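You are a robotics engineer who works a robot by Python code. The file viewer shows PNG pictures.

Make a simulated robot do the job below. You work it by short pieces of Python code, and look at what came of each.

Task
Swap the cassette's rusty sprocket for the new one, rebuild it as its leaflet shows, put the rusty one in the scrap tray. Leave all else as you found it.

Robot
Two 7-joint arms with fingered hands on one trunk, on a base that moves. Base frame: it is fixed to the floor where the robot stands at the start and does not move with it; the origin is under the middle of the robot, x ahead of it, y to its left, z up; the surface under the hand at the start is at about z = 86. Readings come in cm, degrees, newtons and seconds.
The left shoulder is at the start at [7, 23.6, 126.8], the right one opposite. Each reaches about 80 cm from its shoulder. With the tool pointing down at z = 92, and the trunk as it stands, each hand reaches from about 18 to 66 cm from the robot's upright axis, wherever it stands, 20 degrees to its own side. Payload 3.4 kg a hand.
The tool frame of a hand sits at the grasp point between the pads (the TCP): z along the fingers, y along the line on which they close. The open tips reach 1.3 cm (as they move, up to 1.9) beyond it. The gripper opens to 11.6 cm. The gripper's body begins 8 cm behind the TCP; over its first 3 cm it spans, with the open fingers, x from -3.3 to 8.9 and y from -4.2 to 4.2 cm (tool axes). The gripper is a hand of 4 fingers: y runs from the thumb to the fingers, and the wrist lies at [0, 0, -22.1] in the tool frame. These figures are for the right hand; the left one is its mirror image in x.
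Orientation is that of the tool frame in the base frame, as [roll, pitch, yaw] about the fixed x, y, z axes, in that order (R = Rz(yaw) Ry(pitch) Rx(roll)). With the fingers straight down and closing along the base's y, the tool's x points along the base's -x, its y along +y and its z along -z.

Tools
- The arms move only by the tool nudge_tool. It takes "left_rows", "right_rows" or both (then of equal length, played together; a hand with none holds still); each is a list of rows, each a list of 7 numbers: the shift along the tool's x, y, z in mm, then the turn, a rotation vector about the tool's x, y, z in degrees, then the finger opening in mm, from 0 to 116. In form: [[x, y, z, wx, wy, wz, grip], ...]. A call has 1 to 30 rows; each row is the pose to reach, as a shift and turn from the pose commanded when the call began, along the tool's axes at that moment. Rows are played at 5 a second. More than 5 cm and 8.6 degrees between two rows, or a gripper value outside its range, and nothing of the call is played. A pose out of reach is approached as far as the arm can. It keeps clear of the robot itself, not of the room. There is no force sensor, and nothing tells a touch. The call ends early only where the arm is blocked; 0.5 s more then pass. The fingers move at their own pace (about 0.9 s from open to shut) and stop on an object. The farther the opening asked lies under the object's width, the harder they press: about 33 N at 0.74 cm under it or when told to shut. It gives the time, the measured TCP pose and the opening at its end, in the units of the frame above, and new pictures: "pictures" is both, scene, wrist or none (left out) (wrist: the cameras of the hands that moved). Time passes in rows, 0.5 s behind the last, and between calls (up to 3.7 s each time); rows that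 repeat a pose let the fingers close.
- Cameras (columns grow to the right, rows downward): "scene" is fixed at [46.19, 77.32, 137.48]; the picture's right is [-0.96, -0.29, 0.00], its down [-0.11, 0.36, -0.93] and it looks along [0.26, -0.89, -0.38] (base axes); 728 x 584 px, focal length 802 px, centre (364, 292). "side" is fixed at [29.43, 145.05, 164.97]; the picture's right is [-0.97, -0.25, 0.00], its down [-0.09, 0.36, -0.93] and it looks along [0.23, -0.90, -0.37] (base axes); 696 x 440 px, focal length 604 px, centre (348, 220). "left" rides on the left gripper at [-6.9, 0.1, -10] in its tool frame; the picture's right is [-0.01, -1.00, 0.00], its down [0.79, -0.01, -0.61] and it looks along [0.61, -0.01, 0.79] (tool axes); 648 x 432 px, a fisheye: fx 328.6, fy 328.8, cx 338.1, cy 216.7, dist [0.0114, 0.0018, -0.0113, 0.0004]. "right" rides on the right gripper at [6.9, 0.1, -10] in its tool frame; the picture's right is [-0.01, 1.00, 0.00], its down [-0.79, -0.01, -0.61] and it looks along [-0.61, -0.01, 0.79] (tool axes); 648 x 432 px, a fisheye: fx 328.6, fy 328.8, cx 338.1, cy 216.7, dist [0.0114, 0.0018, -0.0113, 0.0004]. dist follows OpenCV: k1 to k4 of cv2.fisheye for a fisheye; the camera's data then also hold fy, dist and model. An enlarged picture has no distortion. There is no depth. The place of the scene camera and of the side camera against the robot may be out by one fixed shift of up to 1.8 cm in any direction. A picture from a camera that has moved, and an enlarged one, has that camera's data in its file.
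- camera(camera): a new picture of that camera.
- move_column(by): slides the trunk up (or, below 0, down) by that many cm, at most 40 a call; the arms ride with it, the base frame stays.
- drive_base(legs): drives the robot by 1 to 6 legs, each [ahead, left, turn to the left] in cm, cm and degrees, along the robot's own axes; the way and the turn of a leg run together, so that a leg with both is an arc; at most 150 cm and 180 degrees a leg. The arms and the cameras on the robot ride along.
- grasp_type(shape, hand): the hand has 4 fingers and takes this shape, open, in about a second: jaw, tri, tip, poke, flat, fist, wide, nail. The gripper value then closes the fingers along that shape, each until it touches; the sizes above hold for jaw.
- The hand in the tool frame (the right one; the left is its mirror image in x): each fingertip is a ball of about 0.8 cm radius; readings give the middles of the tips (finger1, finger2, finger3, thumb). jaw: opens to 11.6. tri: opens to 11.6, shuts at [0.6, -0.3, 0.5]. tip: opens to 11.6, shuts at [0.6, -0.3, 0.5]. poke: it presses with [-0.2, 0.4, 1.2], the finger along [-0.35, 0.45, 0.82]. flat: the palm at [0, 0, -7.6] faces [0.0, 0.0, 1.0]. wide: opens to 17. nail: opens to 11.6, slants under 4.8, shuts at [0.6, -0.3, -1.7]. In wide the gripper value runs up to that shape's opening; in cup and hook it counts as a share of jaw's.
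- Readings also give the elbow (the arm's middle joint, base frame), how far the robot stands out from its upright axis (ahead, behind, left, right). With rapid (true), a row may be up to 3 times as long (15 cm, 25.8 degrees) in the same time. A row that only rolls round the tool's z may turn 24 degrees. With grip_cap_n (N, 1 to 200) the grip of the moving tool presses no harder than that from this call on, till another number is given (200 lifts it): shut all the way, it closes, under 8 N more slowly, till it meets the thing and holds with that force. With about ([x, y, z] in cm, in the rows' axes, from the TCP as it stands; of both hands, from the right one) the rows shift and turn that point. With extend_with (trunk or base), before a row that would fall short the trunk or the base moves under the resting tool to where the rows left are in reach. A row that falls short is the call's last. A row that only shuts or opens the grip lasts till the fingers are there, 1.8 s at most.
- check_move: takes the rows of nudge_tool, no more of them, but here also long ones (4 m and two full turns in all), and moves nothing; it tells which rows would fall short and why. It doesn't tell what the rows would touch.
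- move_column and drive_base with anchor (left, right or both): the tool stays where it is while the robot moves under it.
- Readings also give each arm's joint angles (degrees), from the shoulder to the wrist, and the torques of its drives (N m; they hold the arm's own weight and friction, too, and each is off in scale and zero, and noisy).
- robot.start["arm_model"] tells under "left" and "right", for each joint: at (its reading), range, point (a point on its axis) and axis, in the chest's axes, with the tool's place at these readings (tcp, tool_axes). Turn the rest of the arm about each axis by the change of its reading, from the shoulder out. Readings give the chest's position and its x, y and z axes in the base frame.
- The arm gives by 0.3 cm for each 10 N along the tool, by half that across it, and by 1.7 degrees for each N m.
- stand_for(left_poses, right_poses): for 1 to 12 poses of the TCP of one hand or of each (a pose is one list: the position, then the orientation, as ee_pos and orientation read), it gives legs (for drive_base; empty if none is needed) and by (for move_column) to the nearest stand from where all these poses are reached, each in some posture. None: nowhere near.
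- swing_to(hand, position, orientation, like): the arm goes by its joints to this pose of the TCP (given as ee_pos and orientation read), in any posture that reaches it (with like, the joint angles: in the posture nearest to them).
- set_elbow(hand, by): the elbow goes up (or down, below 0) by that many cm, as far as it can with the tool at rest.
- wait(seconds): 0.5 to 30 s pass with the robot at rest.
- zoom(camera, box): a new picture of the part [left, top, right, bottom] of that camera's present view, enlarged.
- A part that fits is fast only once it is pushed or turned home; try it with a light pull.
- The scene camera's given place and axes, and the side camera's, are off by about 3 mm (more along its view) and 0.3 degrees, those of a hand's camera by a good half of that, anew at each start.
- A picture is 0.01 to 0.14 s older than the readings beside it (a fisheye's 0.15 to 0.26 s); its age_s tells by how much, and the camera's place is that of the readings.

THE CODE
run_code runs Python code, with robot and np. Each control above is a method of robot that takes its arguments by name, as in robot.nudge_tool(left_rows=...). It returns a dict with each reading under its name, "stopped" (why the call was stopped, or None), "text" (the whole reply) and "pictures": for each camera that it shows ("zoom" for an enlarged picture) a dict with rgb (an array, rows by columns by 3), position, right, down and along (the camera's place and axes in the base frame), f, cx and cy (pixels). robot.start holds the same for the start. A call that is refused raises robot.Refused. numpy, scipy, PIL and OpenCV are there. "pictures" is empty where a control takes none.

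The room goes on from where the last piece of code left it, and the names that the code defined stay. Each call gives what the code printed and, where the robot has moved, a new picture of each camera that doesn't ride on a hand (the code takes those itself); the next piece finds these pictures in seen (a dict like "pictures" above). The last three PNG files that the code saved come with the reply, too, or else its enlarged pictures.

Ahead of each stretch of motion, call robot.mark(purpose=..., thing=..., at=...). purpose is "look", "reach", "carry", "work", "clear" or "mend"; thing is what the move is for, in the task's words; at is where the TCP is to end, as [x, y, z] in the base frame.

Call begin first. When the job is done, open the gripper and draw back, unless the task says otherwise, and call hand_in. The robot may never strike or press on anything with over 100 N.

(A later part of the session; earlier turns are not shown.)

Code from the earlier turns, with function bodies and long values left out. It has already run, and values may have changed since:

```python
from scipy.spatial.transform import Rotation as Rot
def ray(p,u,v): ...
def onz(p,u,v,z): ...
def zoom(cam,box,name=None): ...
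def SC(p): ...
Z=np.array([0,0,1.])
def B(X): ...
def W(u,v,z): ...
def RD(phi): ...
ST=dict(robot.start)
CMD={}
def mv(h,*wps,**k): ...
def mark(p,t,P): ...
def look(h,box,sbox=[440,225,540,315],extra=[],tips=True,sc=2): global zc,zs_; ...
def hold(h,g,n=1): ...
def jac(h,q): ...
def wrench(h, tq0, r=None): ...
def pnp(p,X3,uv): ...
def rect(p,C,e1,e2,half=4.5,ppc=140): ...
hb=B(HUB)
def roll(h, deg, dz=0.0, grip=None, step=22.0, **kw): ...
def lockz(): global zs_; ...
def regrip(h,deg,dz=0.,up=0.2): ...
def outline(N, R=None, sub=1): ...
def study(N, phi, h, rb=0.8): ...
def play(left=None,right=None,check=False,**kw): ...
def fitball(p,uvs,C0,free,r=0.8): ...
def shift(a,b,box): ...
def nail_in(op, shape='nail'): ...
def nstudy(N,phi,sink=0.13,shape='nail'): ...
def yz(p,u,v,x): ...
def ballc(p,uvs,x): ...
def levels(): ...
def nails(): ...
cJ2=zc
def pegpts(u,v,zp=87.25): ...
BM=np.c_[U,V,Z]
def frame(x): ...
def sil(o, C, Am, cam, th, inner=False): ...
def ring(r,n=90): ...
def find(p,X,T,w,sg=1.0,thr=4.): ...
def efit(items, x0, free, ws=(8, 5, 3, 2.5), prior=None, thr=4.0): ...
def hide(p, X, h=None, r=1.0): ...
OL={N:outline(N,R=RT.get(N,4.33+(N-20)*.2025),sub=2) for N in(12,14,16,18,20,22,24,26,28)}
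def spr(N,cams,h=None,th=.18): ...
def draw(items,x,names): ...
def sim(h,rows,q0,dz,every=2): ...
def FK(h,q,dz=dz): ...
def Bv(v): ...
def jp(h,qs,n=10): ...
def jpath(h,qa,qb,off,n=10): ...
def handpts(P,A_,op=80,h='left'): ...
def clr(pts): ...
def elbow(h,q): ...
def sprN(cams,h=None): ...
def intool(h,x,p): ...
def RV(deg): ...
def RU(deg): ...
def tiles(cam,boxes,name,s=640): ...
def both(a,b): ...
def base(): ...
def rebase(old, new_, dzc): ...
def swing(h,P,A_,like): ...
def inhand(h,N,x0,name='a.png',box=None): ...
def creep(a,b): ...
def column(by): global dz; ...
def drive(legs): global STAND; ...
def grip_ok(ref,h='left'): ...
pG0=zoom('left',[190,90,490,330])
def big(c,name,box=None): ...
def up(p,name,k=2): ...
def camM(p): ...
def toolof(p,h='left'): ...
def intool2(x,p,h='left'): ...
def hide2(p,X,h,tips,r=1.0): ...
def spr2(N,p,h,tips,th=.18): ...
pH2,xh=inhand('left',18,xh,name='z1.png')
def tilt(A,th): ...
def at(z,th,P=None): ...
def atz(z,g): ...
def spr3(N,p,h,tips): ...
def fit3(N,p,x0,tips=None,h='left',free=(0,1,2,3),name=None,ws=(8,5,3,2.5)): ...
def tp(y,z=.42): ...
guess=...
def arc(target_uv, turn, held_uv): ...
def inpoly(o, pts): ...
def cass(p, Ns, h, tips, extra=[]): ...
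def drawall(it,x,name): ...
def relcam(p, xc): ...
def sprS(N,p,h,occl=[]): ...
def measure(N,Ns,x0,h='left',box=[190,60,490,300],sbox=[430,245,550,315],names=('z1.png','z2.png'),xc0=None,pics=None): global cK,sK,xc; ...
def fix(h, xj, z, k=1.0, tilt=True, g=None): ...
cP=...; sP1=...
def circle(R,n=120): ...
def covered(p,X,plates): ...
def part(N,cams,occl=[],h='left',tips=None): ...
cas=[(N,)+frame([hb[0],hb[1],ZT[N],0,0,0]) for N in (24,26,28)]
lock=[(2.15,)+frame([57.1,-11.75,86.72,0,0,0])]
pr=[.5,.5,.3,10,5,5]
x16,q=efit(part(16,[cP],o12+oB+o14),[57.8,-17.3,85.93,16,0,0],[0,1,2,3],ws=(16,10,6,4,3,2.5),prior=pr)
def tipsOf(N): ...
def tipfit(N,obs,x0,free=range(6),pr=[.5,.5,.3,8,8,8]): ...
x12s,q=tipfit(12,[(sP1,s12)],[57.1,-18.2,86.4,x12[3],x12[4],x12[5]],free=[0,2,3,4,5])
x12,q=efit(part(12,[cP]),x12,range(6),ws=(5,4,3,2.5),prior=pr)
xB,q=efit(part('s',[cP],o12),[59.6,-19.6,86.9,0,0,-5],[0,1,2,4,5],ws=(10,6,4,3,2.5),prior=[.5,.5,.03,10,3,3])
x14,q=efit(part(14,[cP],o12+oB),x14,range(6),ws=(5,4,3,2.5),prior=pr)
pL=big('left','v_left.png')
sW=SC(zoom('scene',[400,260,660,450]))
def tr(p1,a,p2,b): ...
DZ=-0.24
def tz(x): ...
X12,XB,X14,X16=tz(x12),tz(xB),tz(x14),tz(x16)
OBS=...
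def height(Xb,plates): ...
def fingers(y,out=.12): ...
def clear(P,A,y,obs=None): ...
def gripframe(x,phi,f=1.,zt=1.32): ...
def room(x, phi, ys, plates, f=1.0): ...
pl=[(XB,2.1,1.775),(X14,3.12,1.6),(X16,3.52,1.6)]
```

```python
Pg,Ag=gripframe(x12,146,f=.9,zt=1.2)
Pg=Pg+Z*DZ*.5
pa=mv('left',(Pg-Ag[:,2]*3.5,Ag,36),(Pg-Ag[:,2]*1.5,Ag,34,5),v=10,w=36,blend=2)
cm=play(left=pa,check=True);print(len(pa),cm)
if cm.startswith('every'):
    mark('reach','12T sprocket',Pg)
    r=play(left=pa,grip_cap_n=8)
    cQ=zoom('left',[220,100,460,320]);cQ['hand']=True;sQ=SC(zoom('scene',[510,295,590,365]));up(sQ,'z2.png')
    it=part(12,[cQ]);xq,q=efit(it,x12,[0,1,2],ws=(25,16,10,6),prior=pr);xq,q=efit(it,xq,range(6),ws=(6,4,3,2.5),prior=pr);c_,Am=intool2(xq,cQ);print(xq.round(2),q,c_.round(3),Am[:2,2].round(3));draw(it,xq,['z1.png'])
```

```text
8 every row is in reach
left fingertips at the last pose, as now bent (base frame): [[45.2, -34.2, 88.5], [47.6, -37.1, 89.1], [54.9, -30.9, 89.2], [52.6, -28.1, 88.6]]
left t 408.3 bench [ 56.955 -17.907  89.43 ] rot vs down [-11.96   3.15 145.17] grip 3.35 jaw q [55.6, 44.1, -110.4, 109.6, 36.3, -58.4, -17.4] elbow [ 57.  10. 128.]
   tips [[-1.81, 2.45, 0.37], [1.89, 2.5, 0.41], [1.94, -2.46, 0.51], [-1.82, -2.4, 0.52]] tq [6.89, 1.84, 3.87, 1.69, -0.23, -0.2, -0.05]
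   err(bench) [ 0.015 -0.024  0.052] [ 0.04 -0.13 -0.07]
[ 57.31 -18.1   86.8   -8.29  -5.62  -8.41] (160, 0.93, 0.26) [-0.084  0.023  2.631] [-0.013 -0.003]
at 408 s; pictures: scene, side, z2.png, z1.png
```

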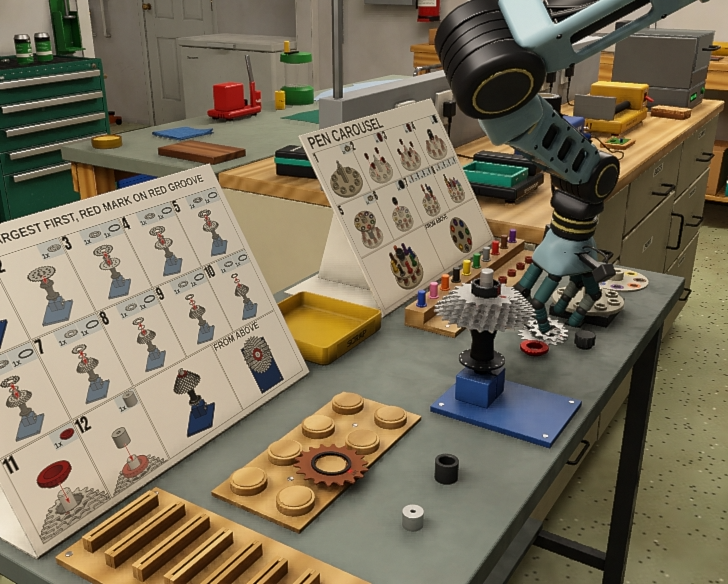

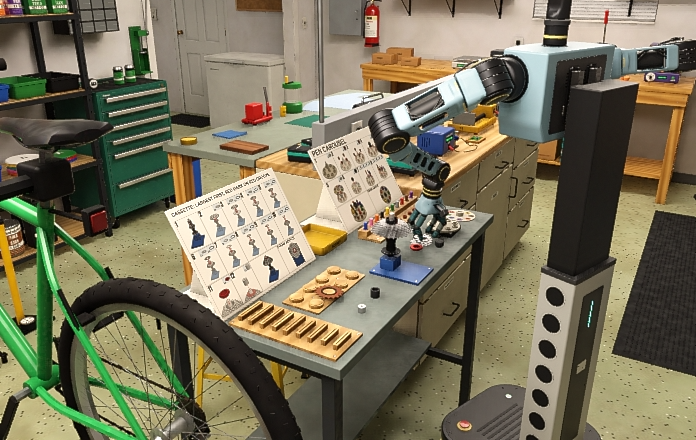

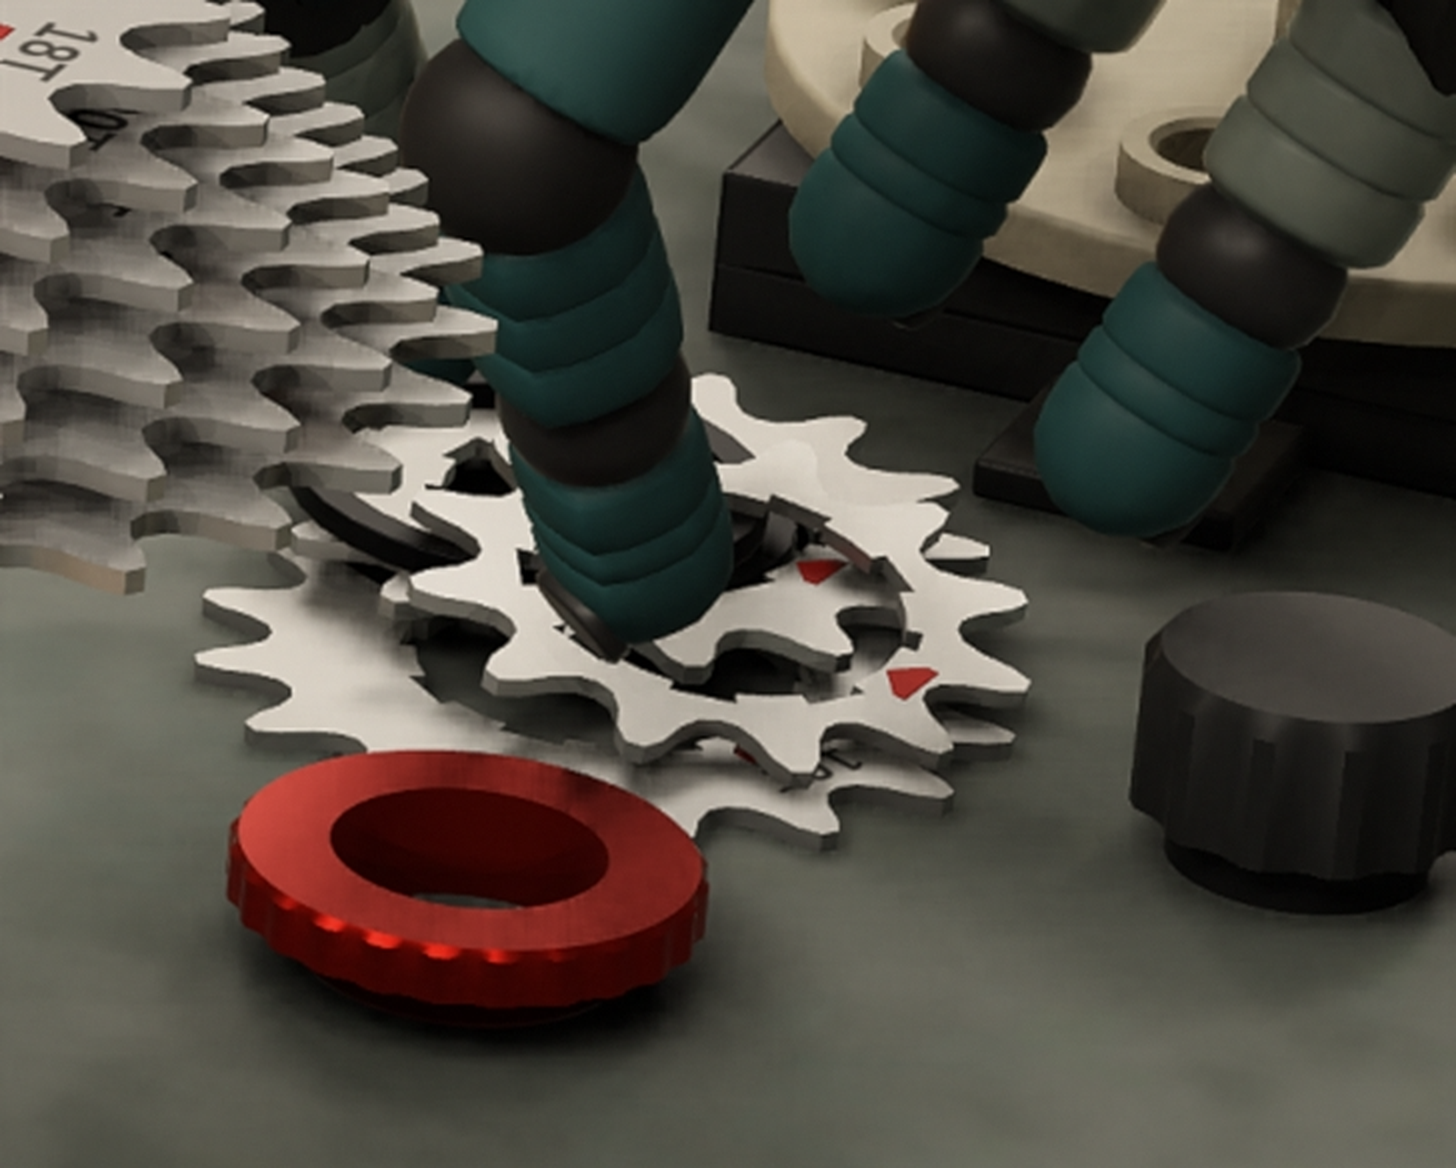

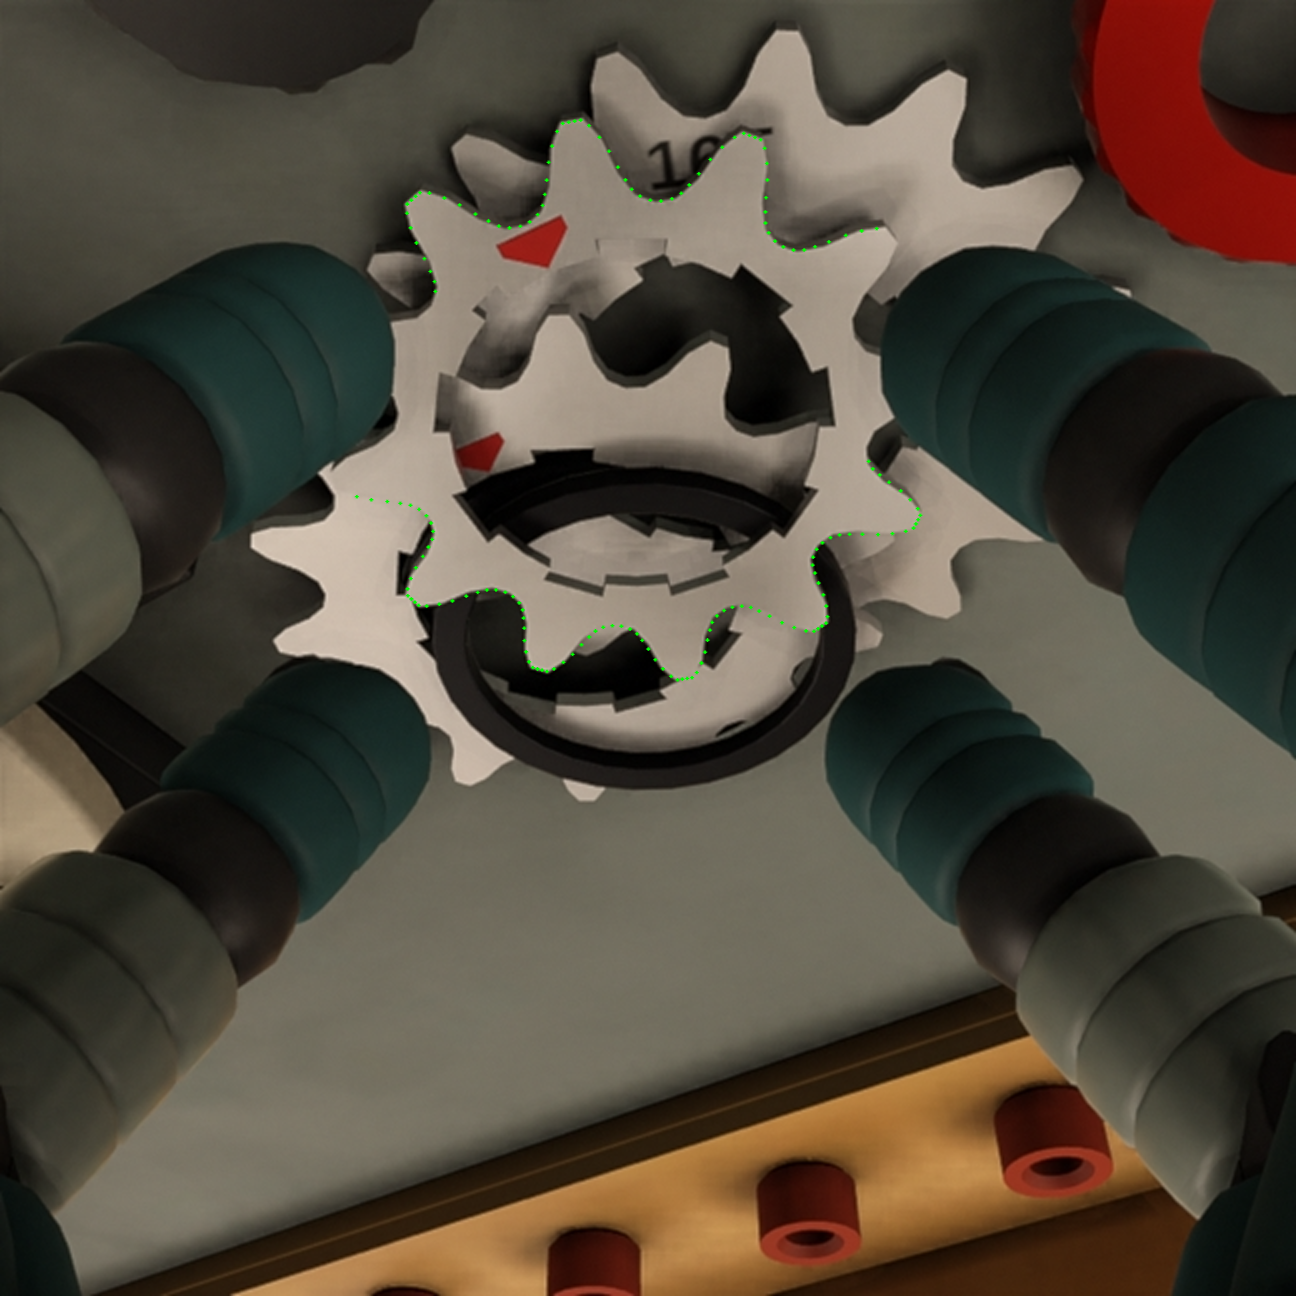

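```python
def scaled(N,k):
    OL['tmp']=OL[N]*k;return 'tmp'
def partk(N,cams,occl=[],h='left',tips=None):
    def it(x):
        return part(scaled(N,x[6]),cams,occl,h,tips)(x[:6])
    return it
occ=cas+lock
tipsP=[[-1.8, 4.71, 0.59], [1.84, 4.82, 0.44], [1.95, -4.78, 0.55], [-1.85, -4.83, 0.51]]
xs12,q=efit(partk(12,[sP1],occ,None),list(x12s[:3])+[x12[3],x12[4],x12[5],1.],[0,2,3,4,5,6],ws=(5,4,3,2.5));print('scene 12',xs12.round(3),q)
it=partk(12,[sP1],occ,None);draw(it,xs12,['z1.png'])
for z0 in (85.93,86.05):
    it=partk(16,[sP1],occ+[(12,)+frame(xs12[:6]),(14,)+frame(X14)],None);xs16,q=efit(it,[58.0,-17.47,z0,x16[3],0,0,1.],[0,2,3,6],ws=(8,5,4,3,2.5));print('scene 16',xs16.round(3),q)
draw(it,xs16,['z2.png'])
for k in (1,1.01,1.02):
    x,q=efit(partk(12,[cQ]),list(xq)+[k],range(6),ws=(5,4,3,2.5));print(k,x.round(3),q,intool2(x[:6],cQ)[0].round(3))
    x,q=efit(partk(12,[cP],tips=tipsP),list(x12)+[k],range(6),ws=(5,4,3,2.5));print(k,x.round(3),q)
print([ (N,round(np.hypot(*OL[N].T).max(),3),round(np.hypot(*OL[N].T).min(),3),round(1.27/2/np.sin(np.pi/N),3)) for N in (12,14,16,18,20,28)])
```

```text
scene 12 [ 57.263 -18.2    86.494  -8.413  -5.525  -8.498   1.01 ] (320, 0.96, 0.26)
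scene 16 [ 57.985 -17.47   85.877  18.659   0.      0.      1.009] (171, 0.93, 0.25)
scene 16 [ 57.982 -17.47   86.063  18.659   0.      0.      1.01 ] (121, 0.83, 0.26)
1 [ 57.309 -18.099  86.796  -8.284  -5.629  -8.419   1.   ] (153, 0.95, 0.27) [-0.083  0.023  2.634]
1 [ 57.305 -18.117  86.835  -8.288  -5.585  -8.693   1.   ] (239, 0.97, 0.26)
1.01 [ 57.381 -18.147  86.684  -8.292  -5.62   -8.422   1.01 ] (154, 0.94, 0.27) [-0.015  0.023  2.758]
1.01 [ 57.379 -18.13   86.663  -8.291  -5.536  -8.647   1.01 ] (239, 0.98, 0.25)
1.02 [ 57.454 -18.195  86.571  -8.292  -5.623  -8.408   1.02 ] (154, 0.94, 0.26) [0.053 0.022 2.884]
1.02 [ 57.452 -18.143  86.492  -8.295  -5.555  -8.663   1.02 ] (239, 0.97, 0.25)
[(12, np.float64(2.723), np.float64(2.048), np.float64(2.453)), (14, np.float64(3.124), np.float64(2.449), np.float64(2.854)), (16, np.float64(3.525), np.float64(2.85), np.float64(3.255)), (18, np.float64(3.93), np.float64(3.255), np.float64(3.657)), (20, np.float64(4.329), np.float64(3.654), np.float64(4.059)), (28, np.float64(5.941), np.float64(5.266), np.float64(5.671))]
at 408 s; pictures: z1.png, z2.png
```

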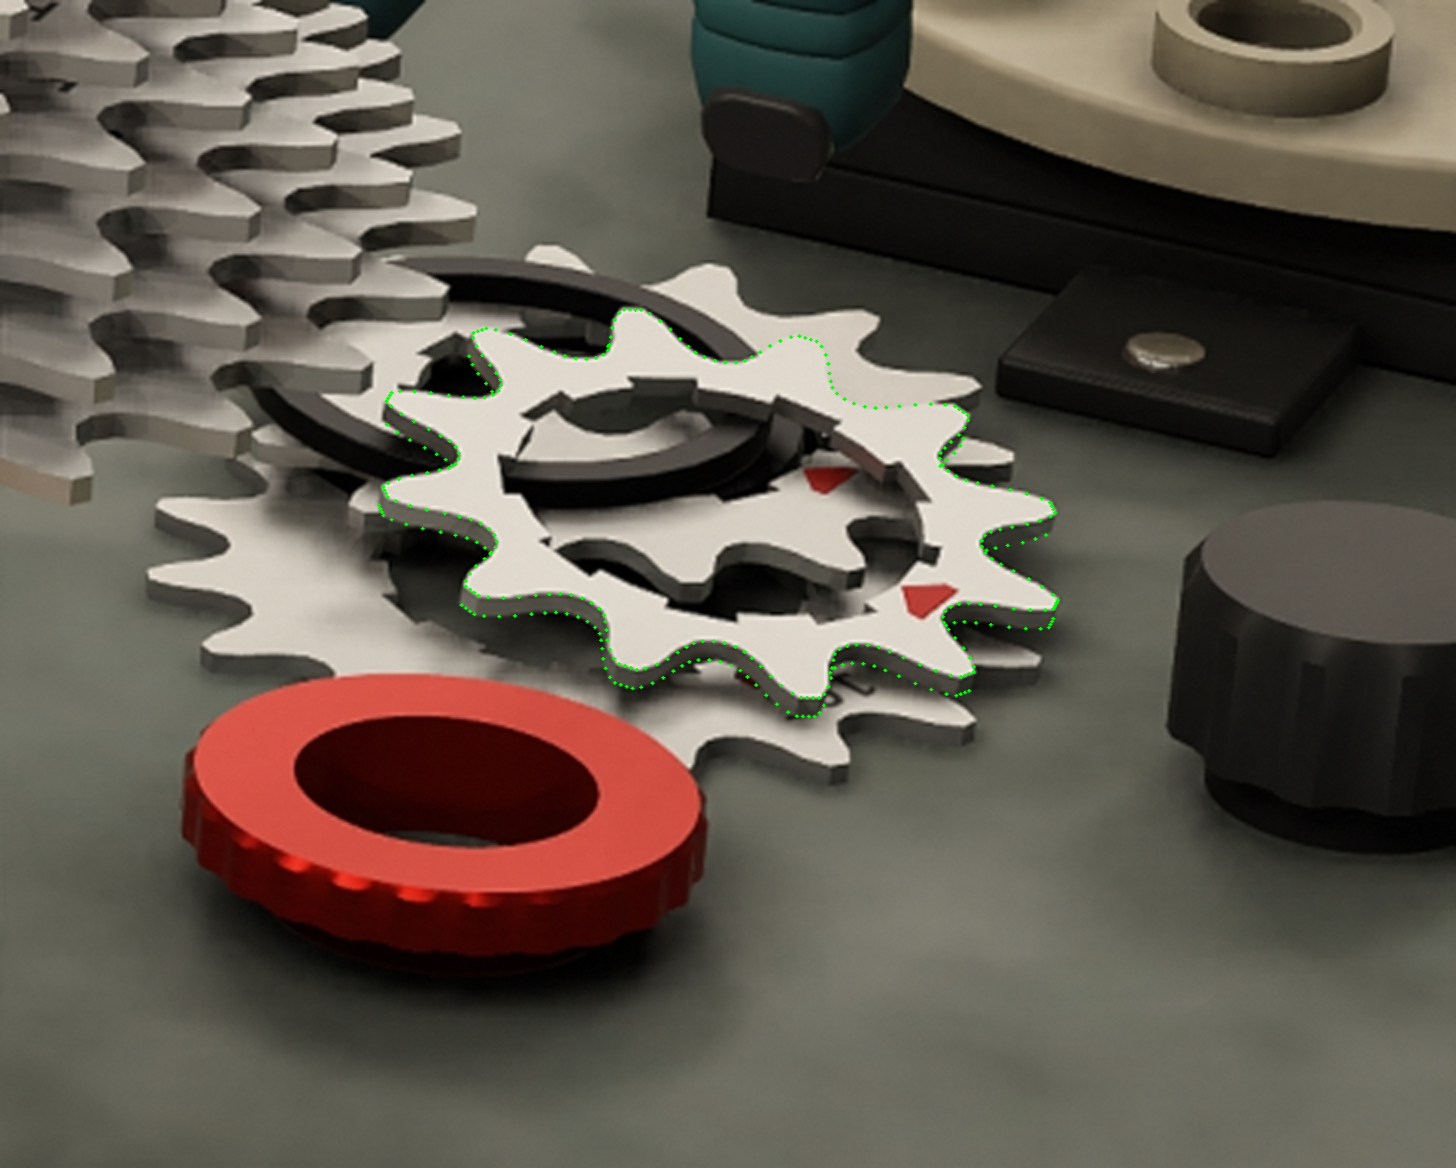

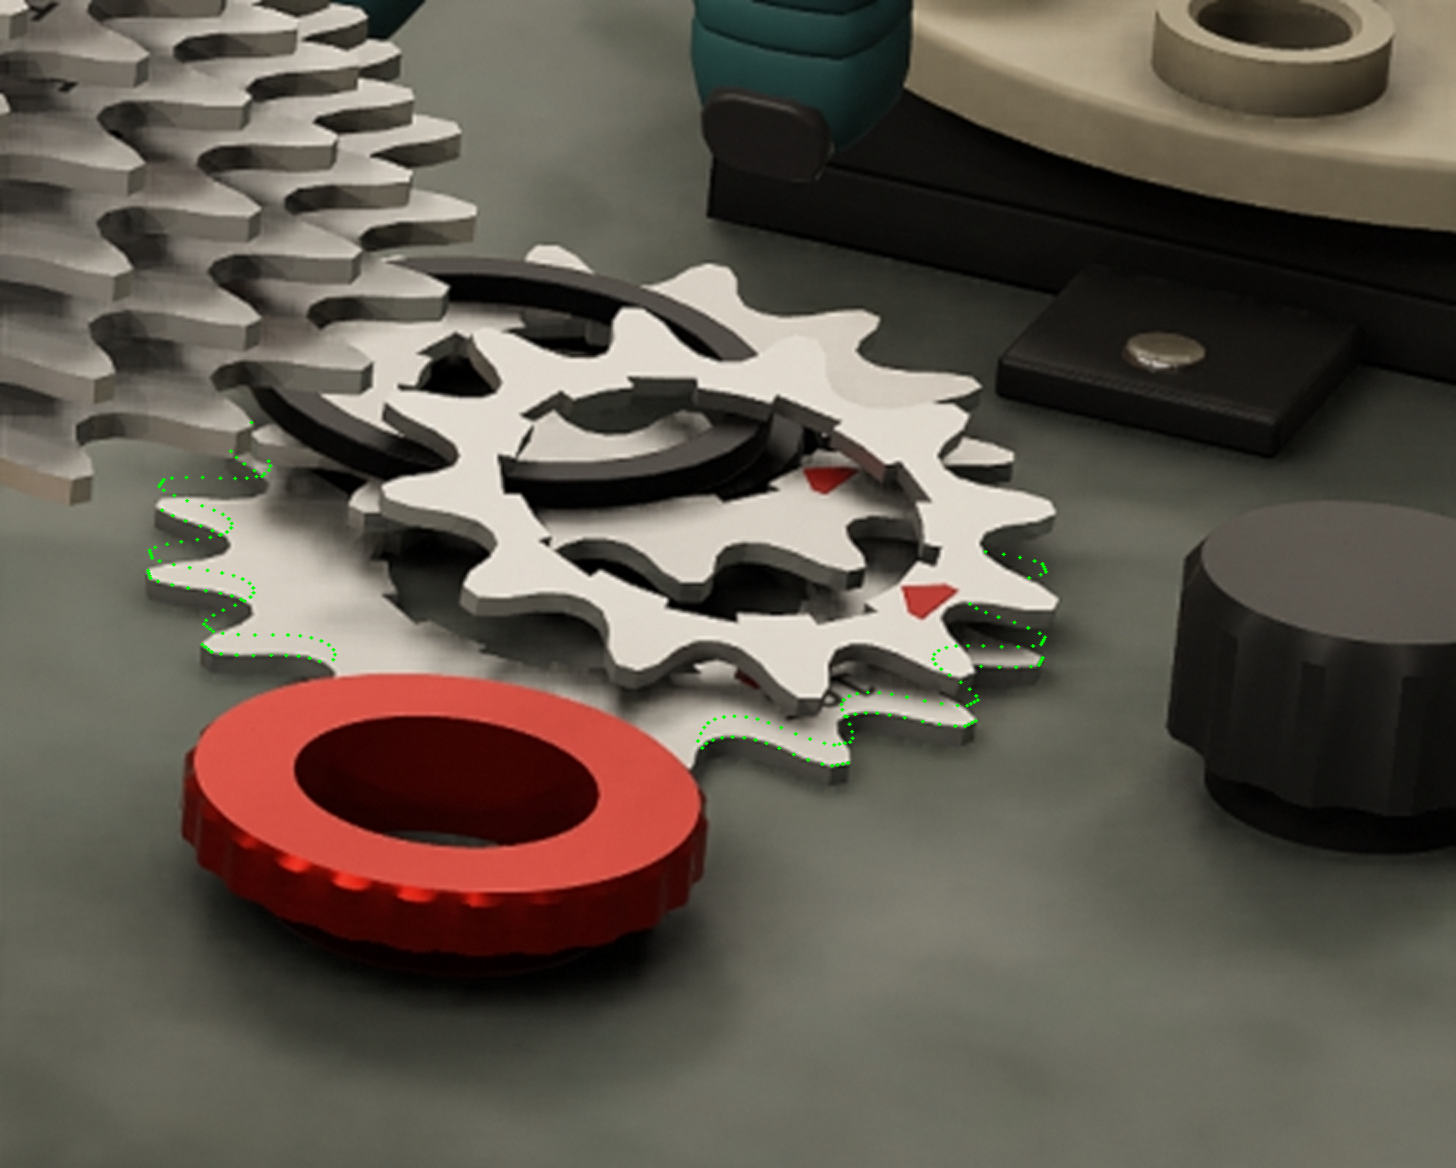

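```python
OL0={N:OL[N].copy() for N in (12,14,16,18,20,22,24,26,28)}
for N in OL0: OL[N]=OL0[N]*(1+.02/np.hypot(*OL0[N].T))[:,None]
for nm,pp,x0,t in [('hook',cJ2,[57.82,4.98,101.94,.39,0,0],tp(3.18)),('held',pG0,[33.38,150.01,4.51,177.75,0,0],tp(3.36,.405)),('shut jaw',pH2,[38.58,38.44,.08,180.6,0,0],tp(3.36,.39))]:
    print(nm,end=' ');fit3(18,pp,x0,t)
it=part(12,[cQ]);xq,q=efit(it,xq,range(6),ws=(6,4,3,2.5),prior=pr);c_,Am=intool2(xq,cQ);print(c_.round(3))
tq0=np.array(ST['left_joint torques'])
c=CMD['left'];Pg=c[0]+c[1]@(c_-np.array([.10,0,1.22]));Ag=c[1].copy()
pa=mv('left',(Pg-Ag[:,2]*.7,Ag,34,2.5),(Pg,Ag,34,1.5),blend=2)
r=play(left=pa,grip_cap_n=8);print(wrench('left',tq0))
def seeit(N,x,occl=[],box=[220,100,460,320],sbox=[510,295,590,365],ws=(16,10,6),free=range(6)):
    global cQ,sQ
    cQ=zoom('left',box);cQ['hand']=True
    if sbox: sQ=SC(zoom('scene',sbox));up(sQ,'z2.png')
    it=part(N,[cQ],occl);xq,q=efit(it,x,[0,1,2],ws=ws,prior=pr);xq,q=efit(it,xq,free,ws=(6,4,3,2.5),prior=pr);c_,Am=intool2(xq,cQ)
    print(xq.round(2),q,'tool',c_.round(3),'yaw %.1f'%np.degrees(np.arctan2(Am[1,0],Am[0,0])),'normal',Am[:2,2].round(3));draw(it,xq,['z1.png']);return xq,c_
xq,c_=seeit(12,xq)
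```

```text
hook [ 57.82   5.05 101.87   0.4    0.     0.  ] (114, 0.96, 0.26) tool [0.227 0.049 1.159] yaw -90.34 [-0.002  0.003] top below ball 0.74
held [ 33.35 150.     4.45 177.8    0.     0.  ] (65, 0.94, 0.25) tool [ 0.084 -0.002  1.401] yaw -170.01 [0.004 0.003] top below ball 1.00
shut jaw [ 38.55  38.44  -0.03 180.62   0.     0.  ] (115, 0.99, 0.25) tool [0.153 0.102 1.353] yaw -169.94 [0.001 0.003] top below ball 0.96
[-0.023  0.023  2.743]
left t 409.9 bench [ 57.027 -17.866  87.91 ] rot vs down [-12.     3.03 145.18] grip 3.56 jaw q [54.1, 42.5, -110.5, 106.3, 35.5, -56.7, -17.5] elbow [ 57.   9. 127.]
   tips [[-1.94, 2.6, 0.47], [1.86, 2.61, 0.48], [1.87, -2.49, 0.38], [-1.81, -2.51, 0.44]] tq [6.78, 2.67, 3.2, 1.04, -0.18, 0.0, 0.04]
   err(bench) [-0.006  0.099  0.055] [ 0.11 -0.21 -0.05]
[ 0.76  0.59 -3.1  -0.27  0.03  0.04]
[ 57.32 -18.17  86.61  -8.4   -6.42  -8.28] (155, 0.91, 0.28) tool [ 0.15  -0.04   1.298] yaw 154.3 normal [-0.019 -0.016]
at 410 s; pictures: scene, side, z2.png, z1.png
```

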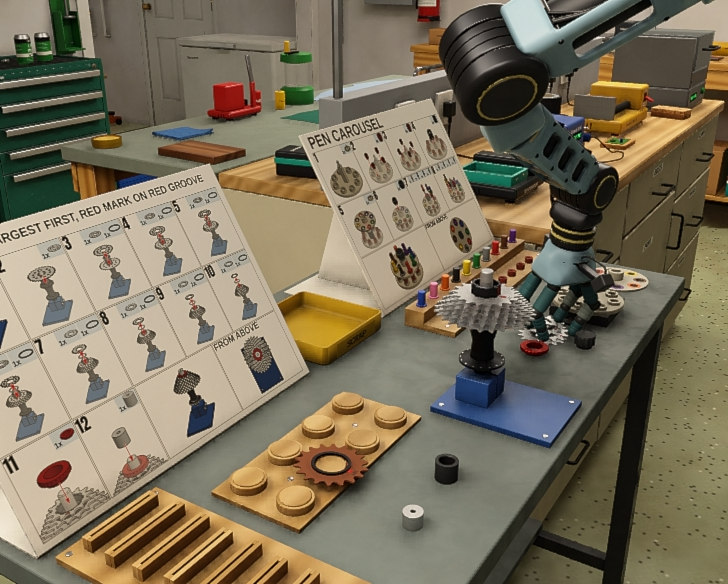

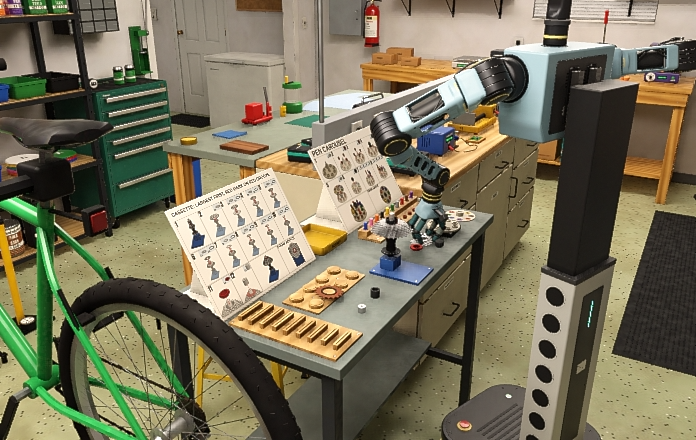

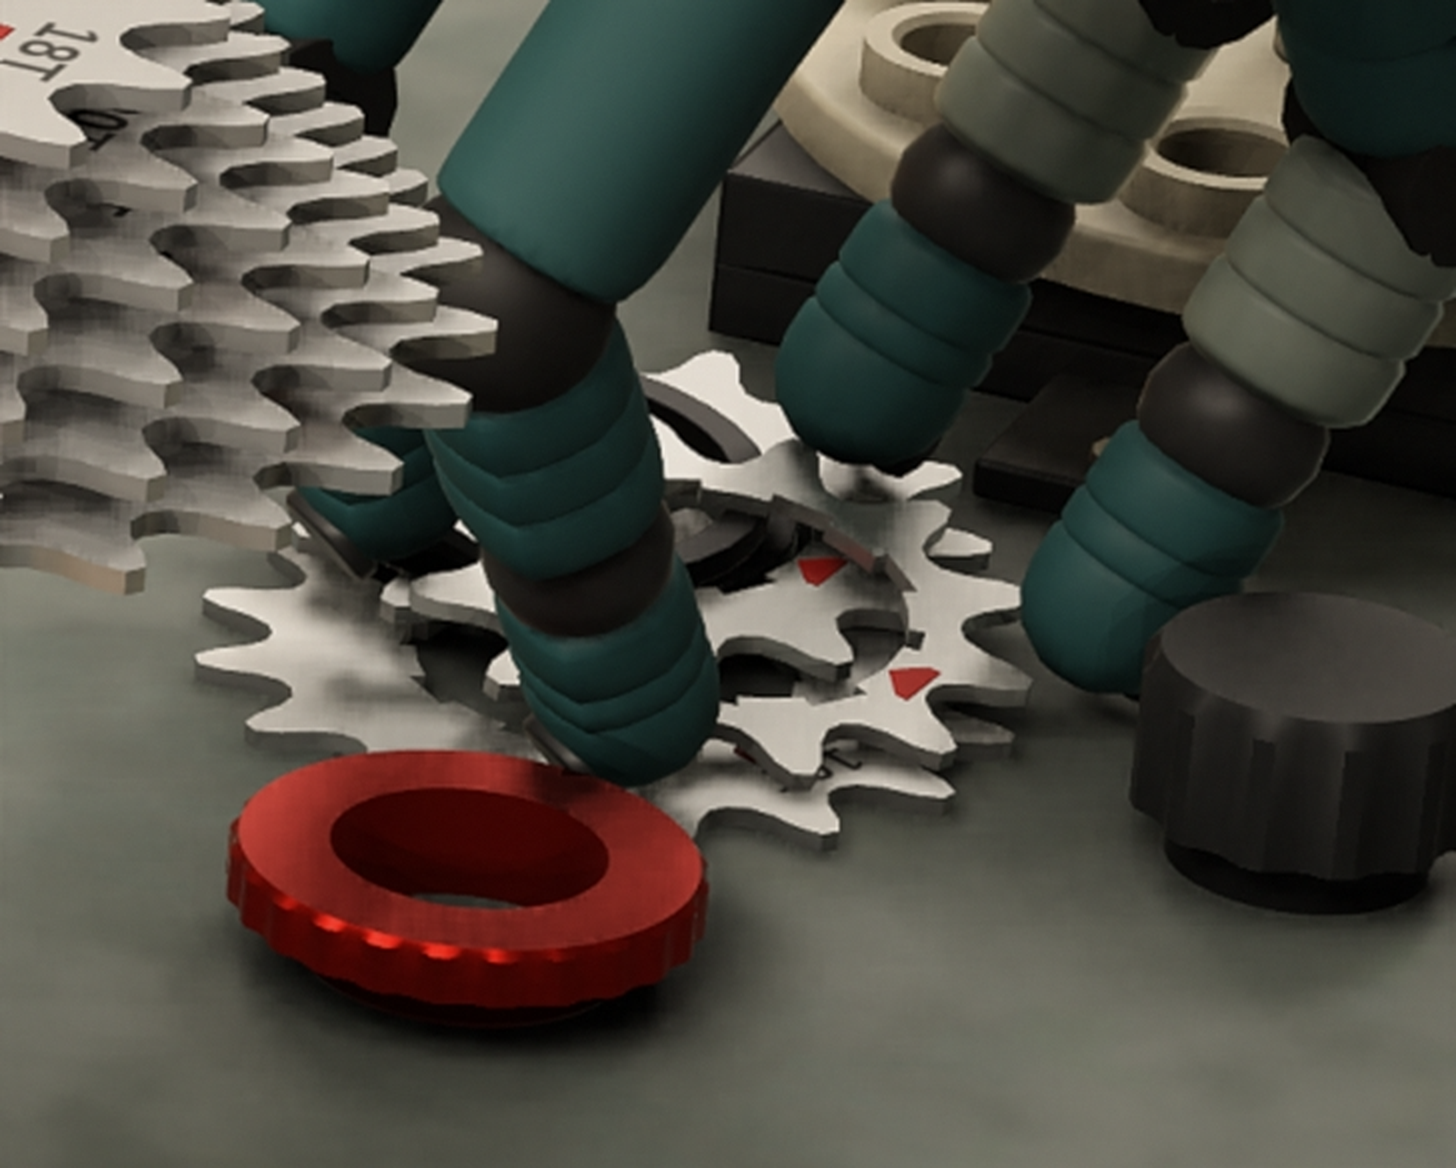

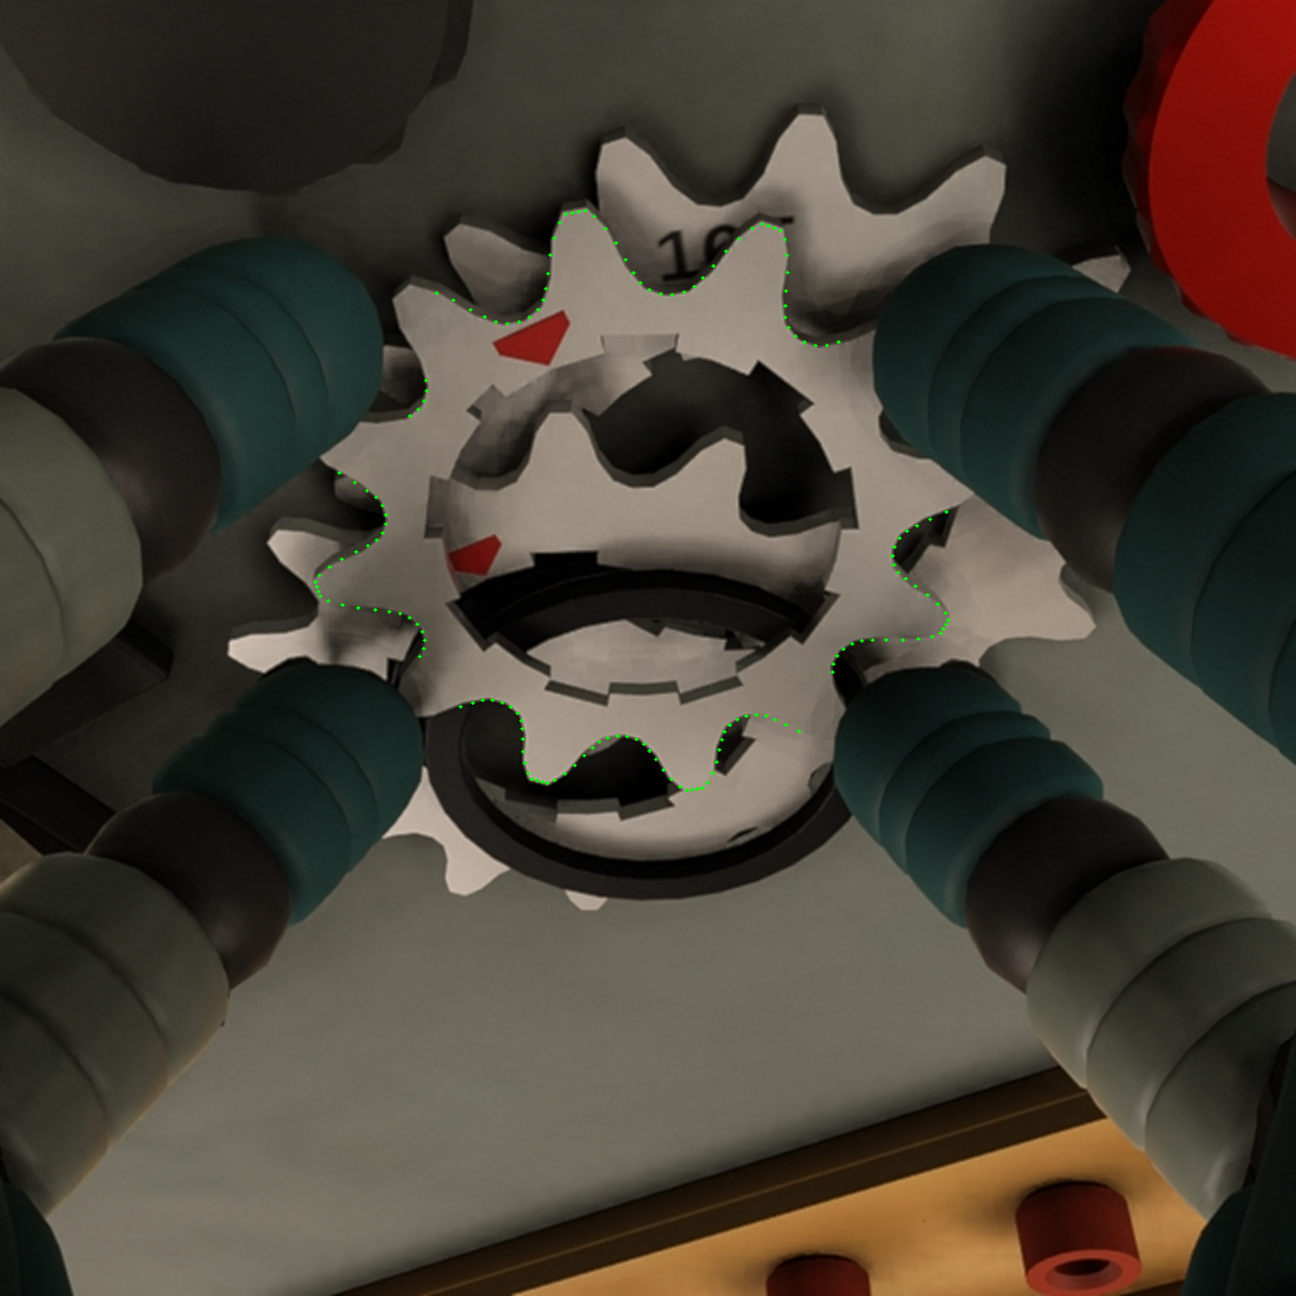

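```python
c=CMD['left'];Pg=c[0]+Ag@np.array([.04,0,.08])
r=play(left=[[Pg,Ag,g] for g in (30,26,22,0,0)],grip_cap_n=8);print(wrench('left',tq0))
xq,c_=seeit(12,xq)
```

```text
left t 411.0 bench [ 57.023 -17.888  87.95 ] rot vs down [-12.14   3.06 145.27] grip 3.13 jaw q [54.1, 42.5, -110.5, 106.4, 35.4, -56.7, -17.4] elbow [ 57.   9. 127.]
   tips [[-1.91, 2.12, 0.44], [1.91, 2.12, 0.43], [1.84, -2.21, 0.44], [-1.87, -2.27, 0.35]] tq [6.4, 1.94, 2.4, 0.99, -0.12, 0.02, -0.03]
   err(bench) [-0.054  0.106  0.167] [ 0.03 -0.27  0.05]
[ 0.45 -0.37 -5.19 -0.12  0.01 -0.01]
[ 57.28 -18.16  86.65  -9.28  -5.39  -8.45] (127, 0.92, 0.31) tool [ 0.105 -0.038  1.29 ] yaw 155.2 normal [-0.009  0.001]
at 411 s; pictures: scene, side, z2.png, z1.png
```

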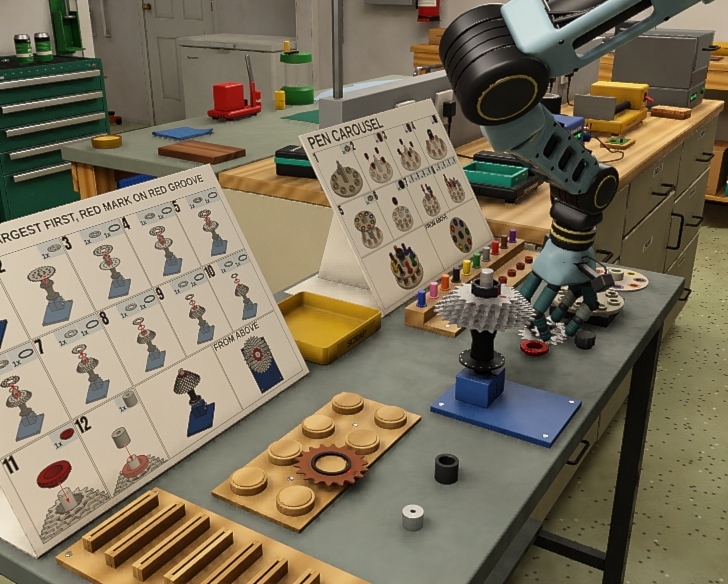

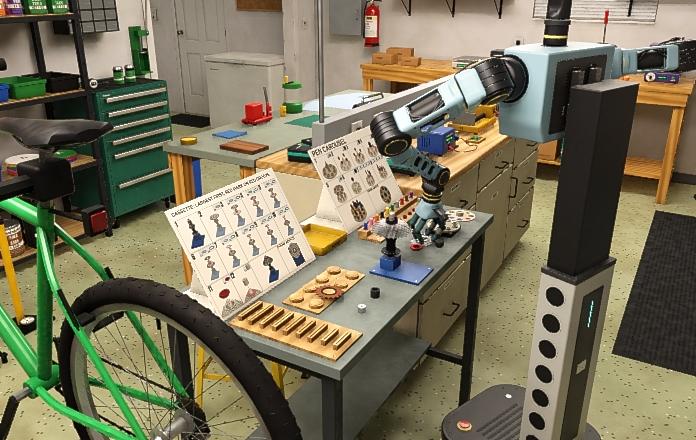

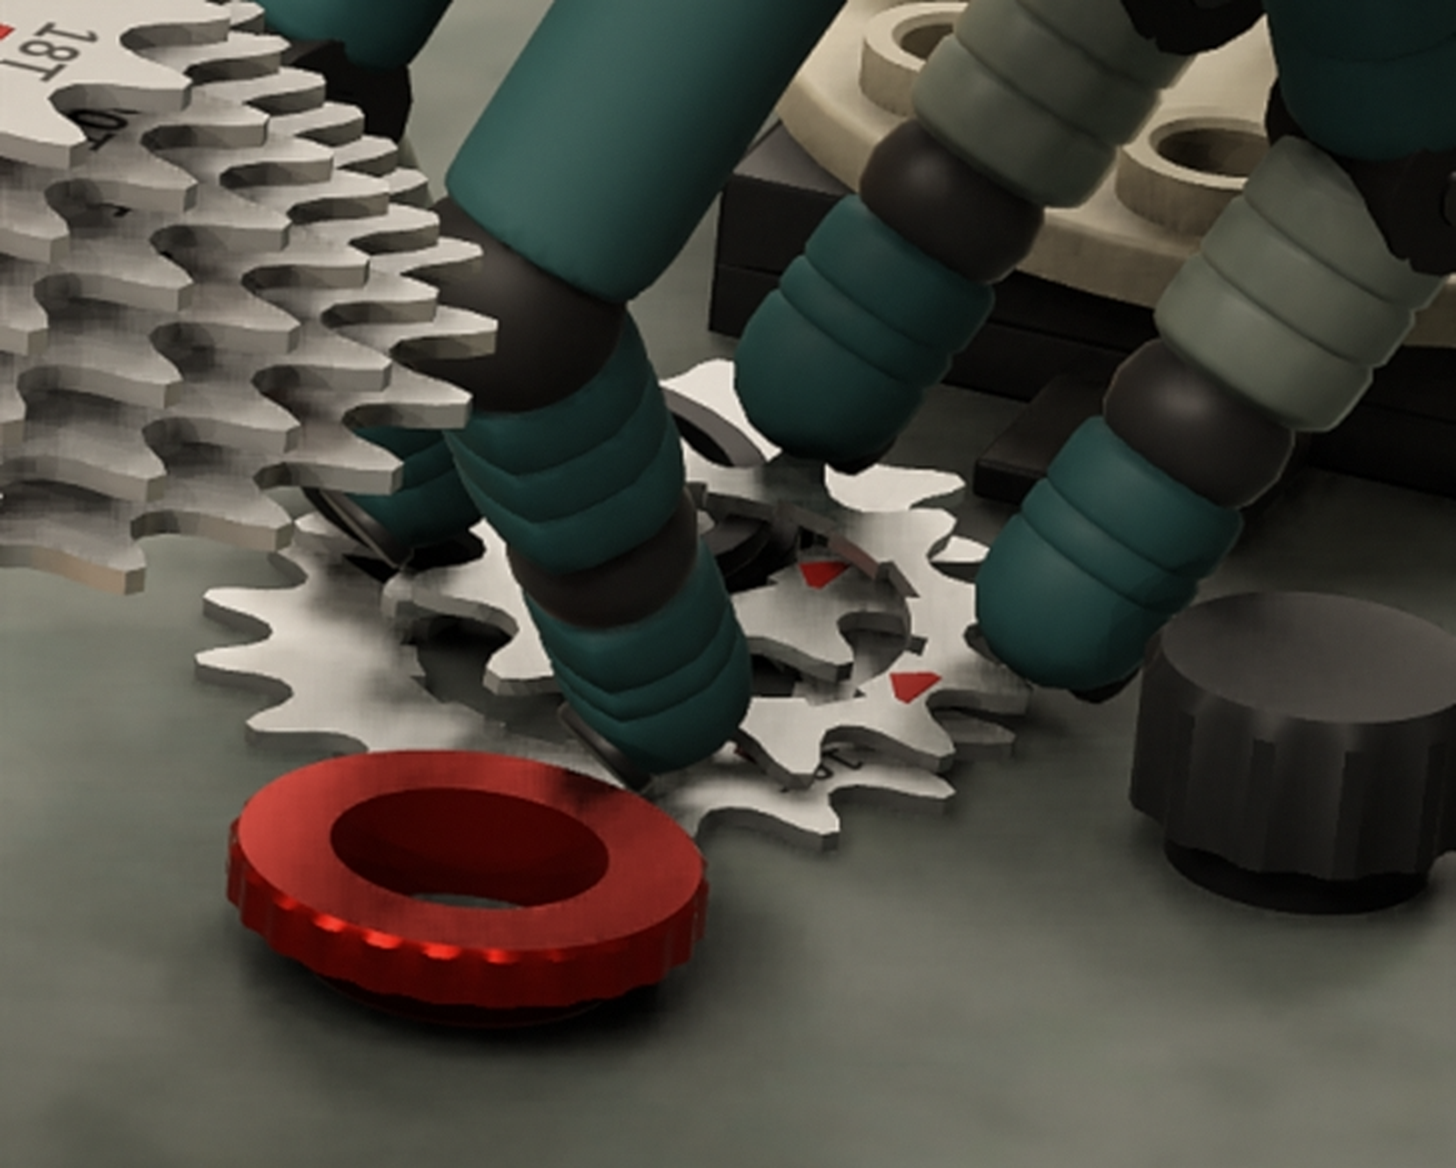

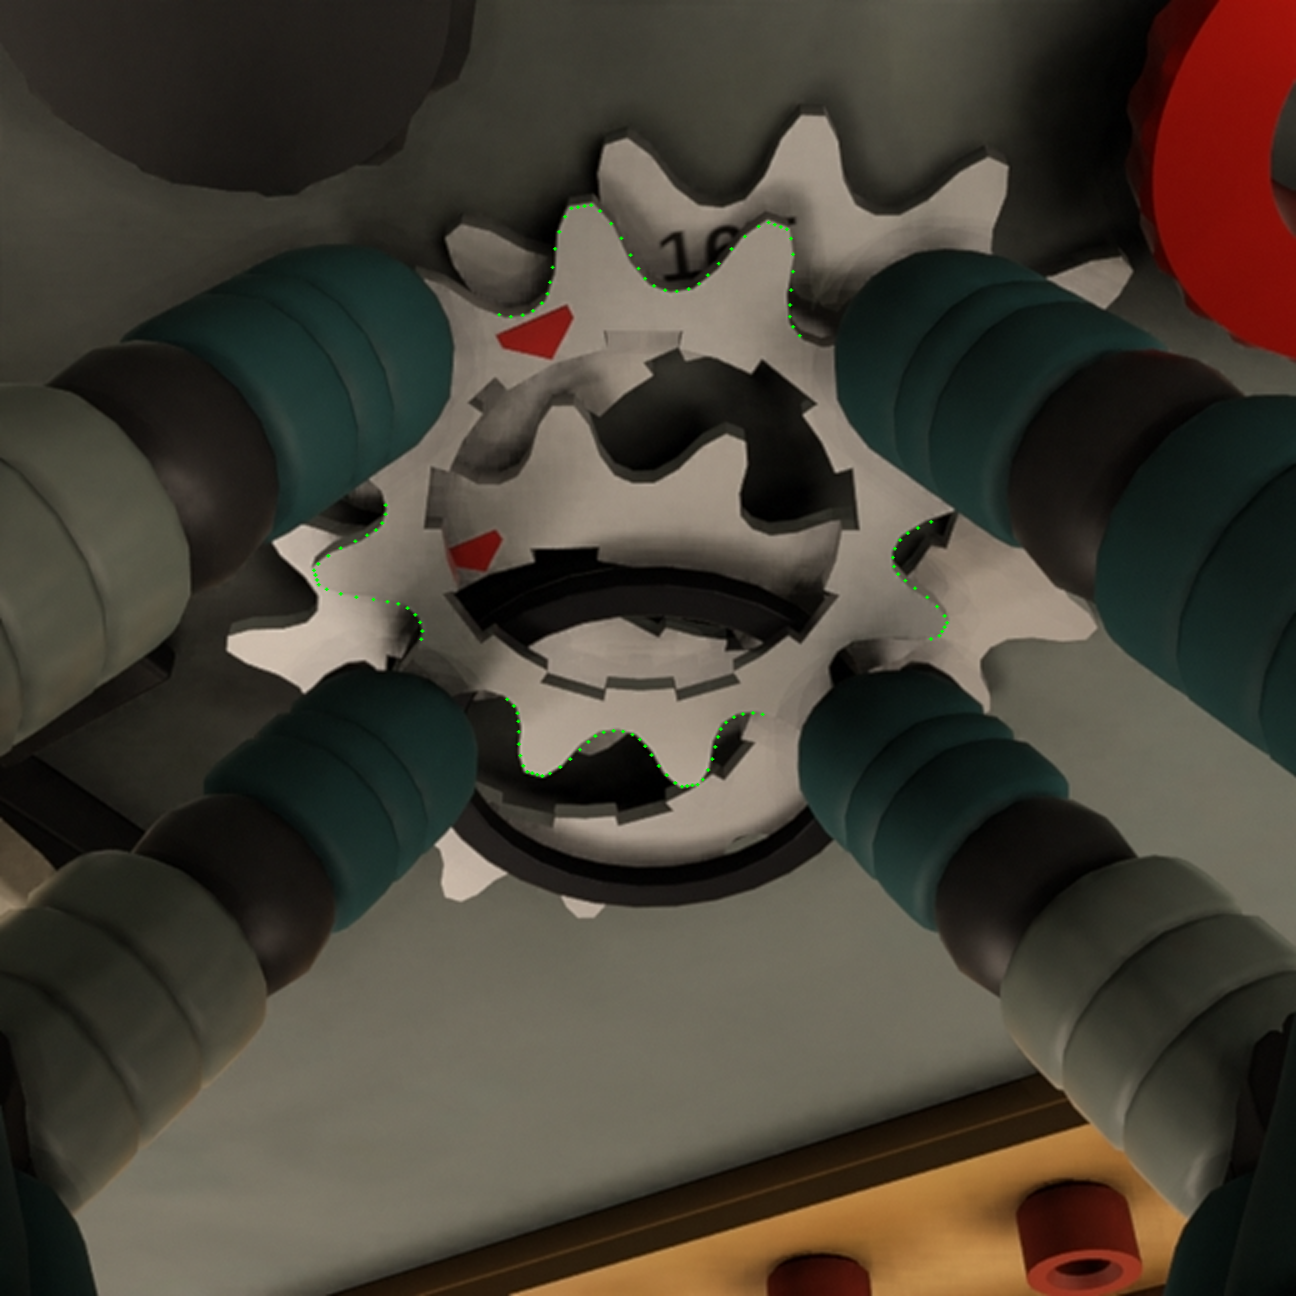

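```python
c=CMD['left']
pa=mv('left',(c[0]-Ag[:,2]*.6,Ag,0,1.5),(W(57.6,-17.9,89.5),RD(148),0,3),w=14,blend=2)
mark('carry','12T sprocket',W(64.3,-11.5,87.2))
r=play(left=pa,grip_cap_n=8)
xq,c_=seeit(12,guess([.105,-.03,1.31],155.2),sbox=[505,290,585,360])
```

```text
left t 413.0 bench [ 57.506 -17.909  89.49 ] rot vs down [  0.22  -0.2  147.85] grip 3.0 jaw q [58.0, 40.7, -107.9, 103.0, 53.1, -61.1, -26.0] elbow [ 58.   8. 128.]
   tips [[-1.91, 2.12, 0.44], [1.91, 2.12, 0.43], [1.84, -2.21, 0.44], [-1.87, -2.27, 0.35]] tq [8.77, 1.64, 4.15, 1.39, -0.03, -0.17, -0.03]
   err(bench) [-0.094 -0.009 -0.01 ] [ 0.22  0.06 -0.15]
[ 57.71 -18.04  88.09  -7.49   0.07  -1.05] (117, 0.9, 0.36) tool [ 0.104 -0.035  1.344] yaw 155.3 normal [-0.015  0.011]
at 413 s; pictures: scene, side, z2.png, z1.png
```

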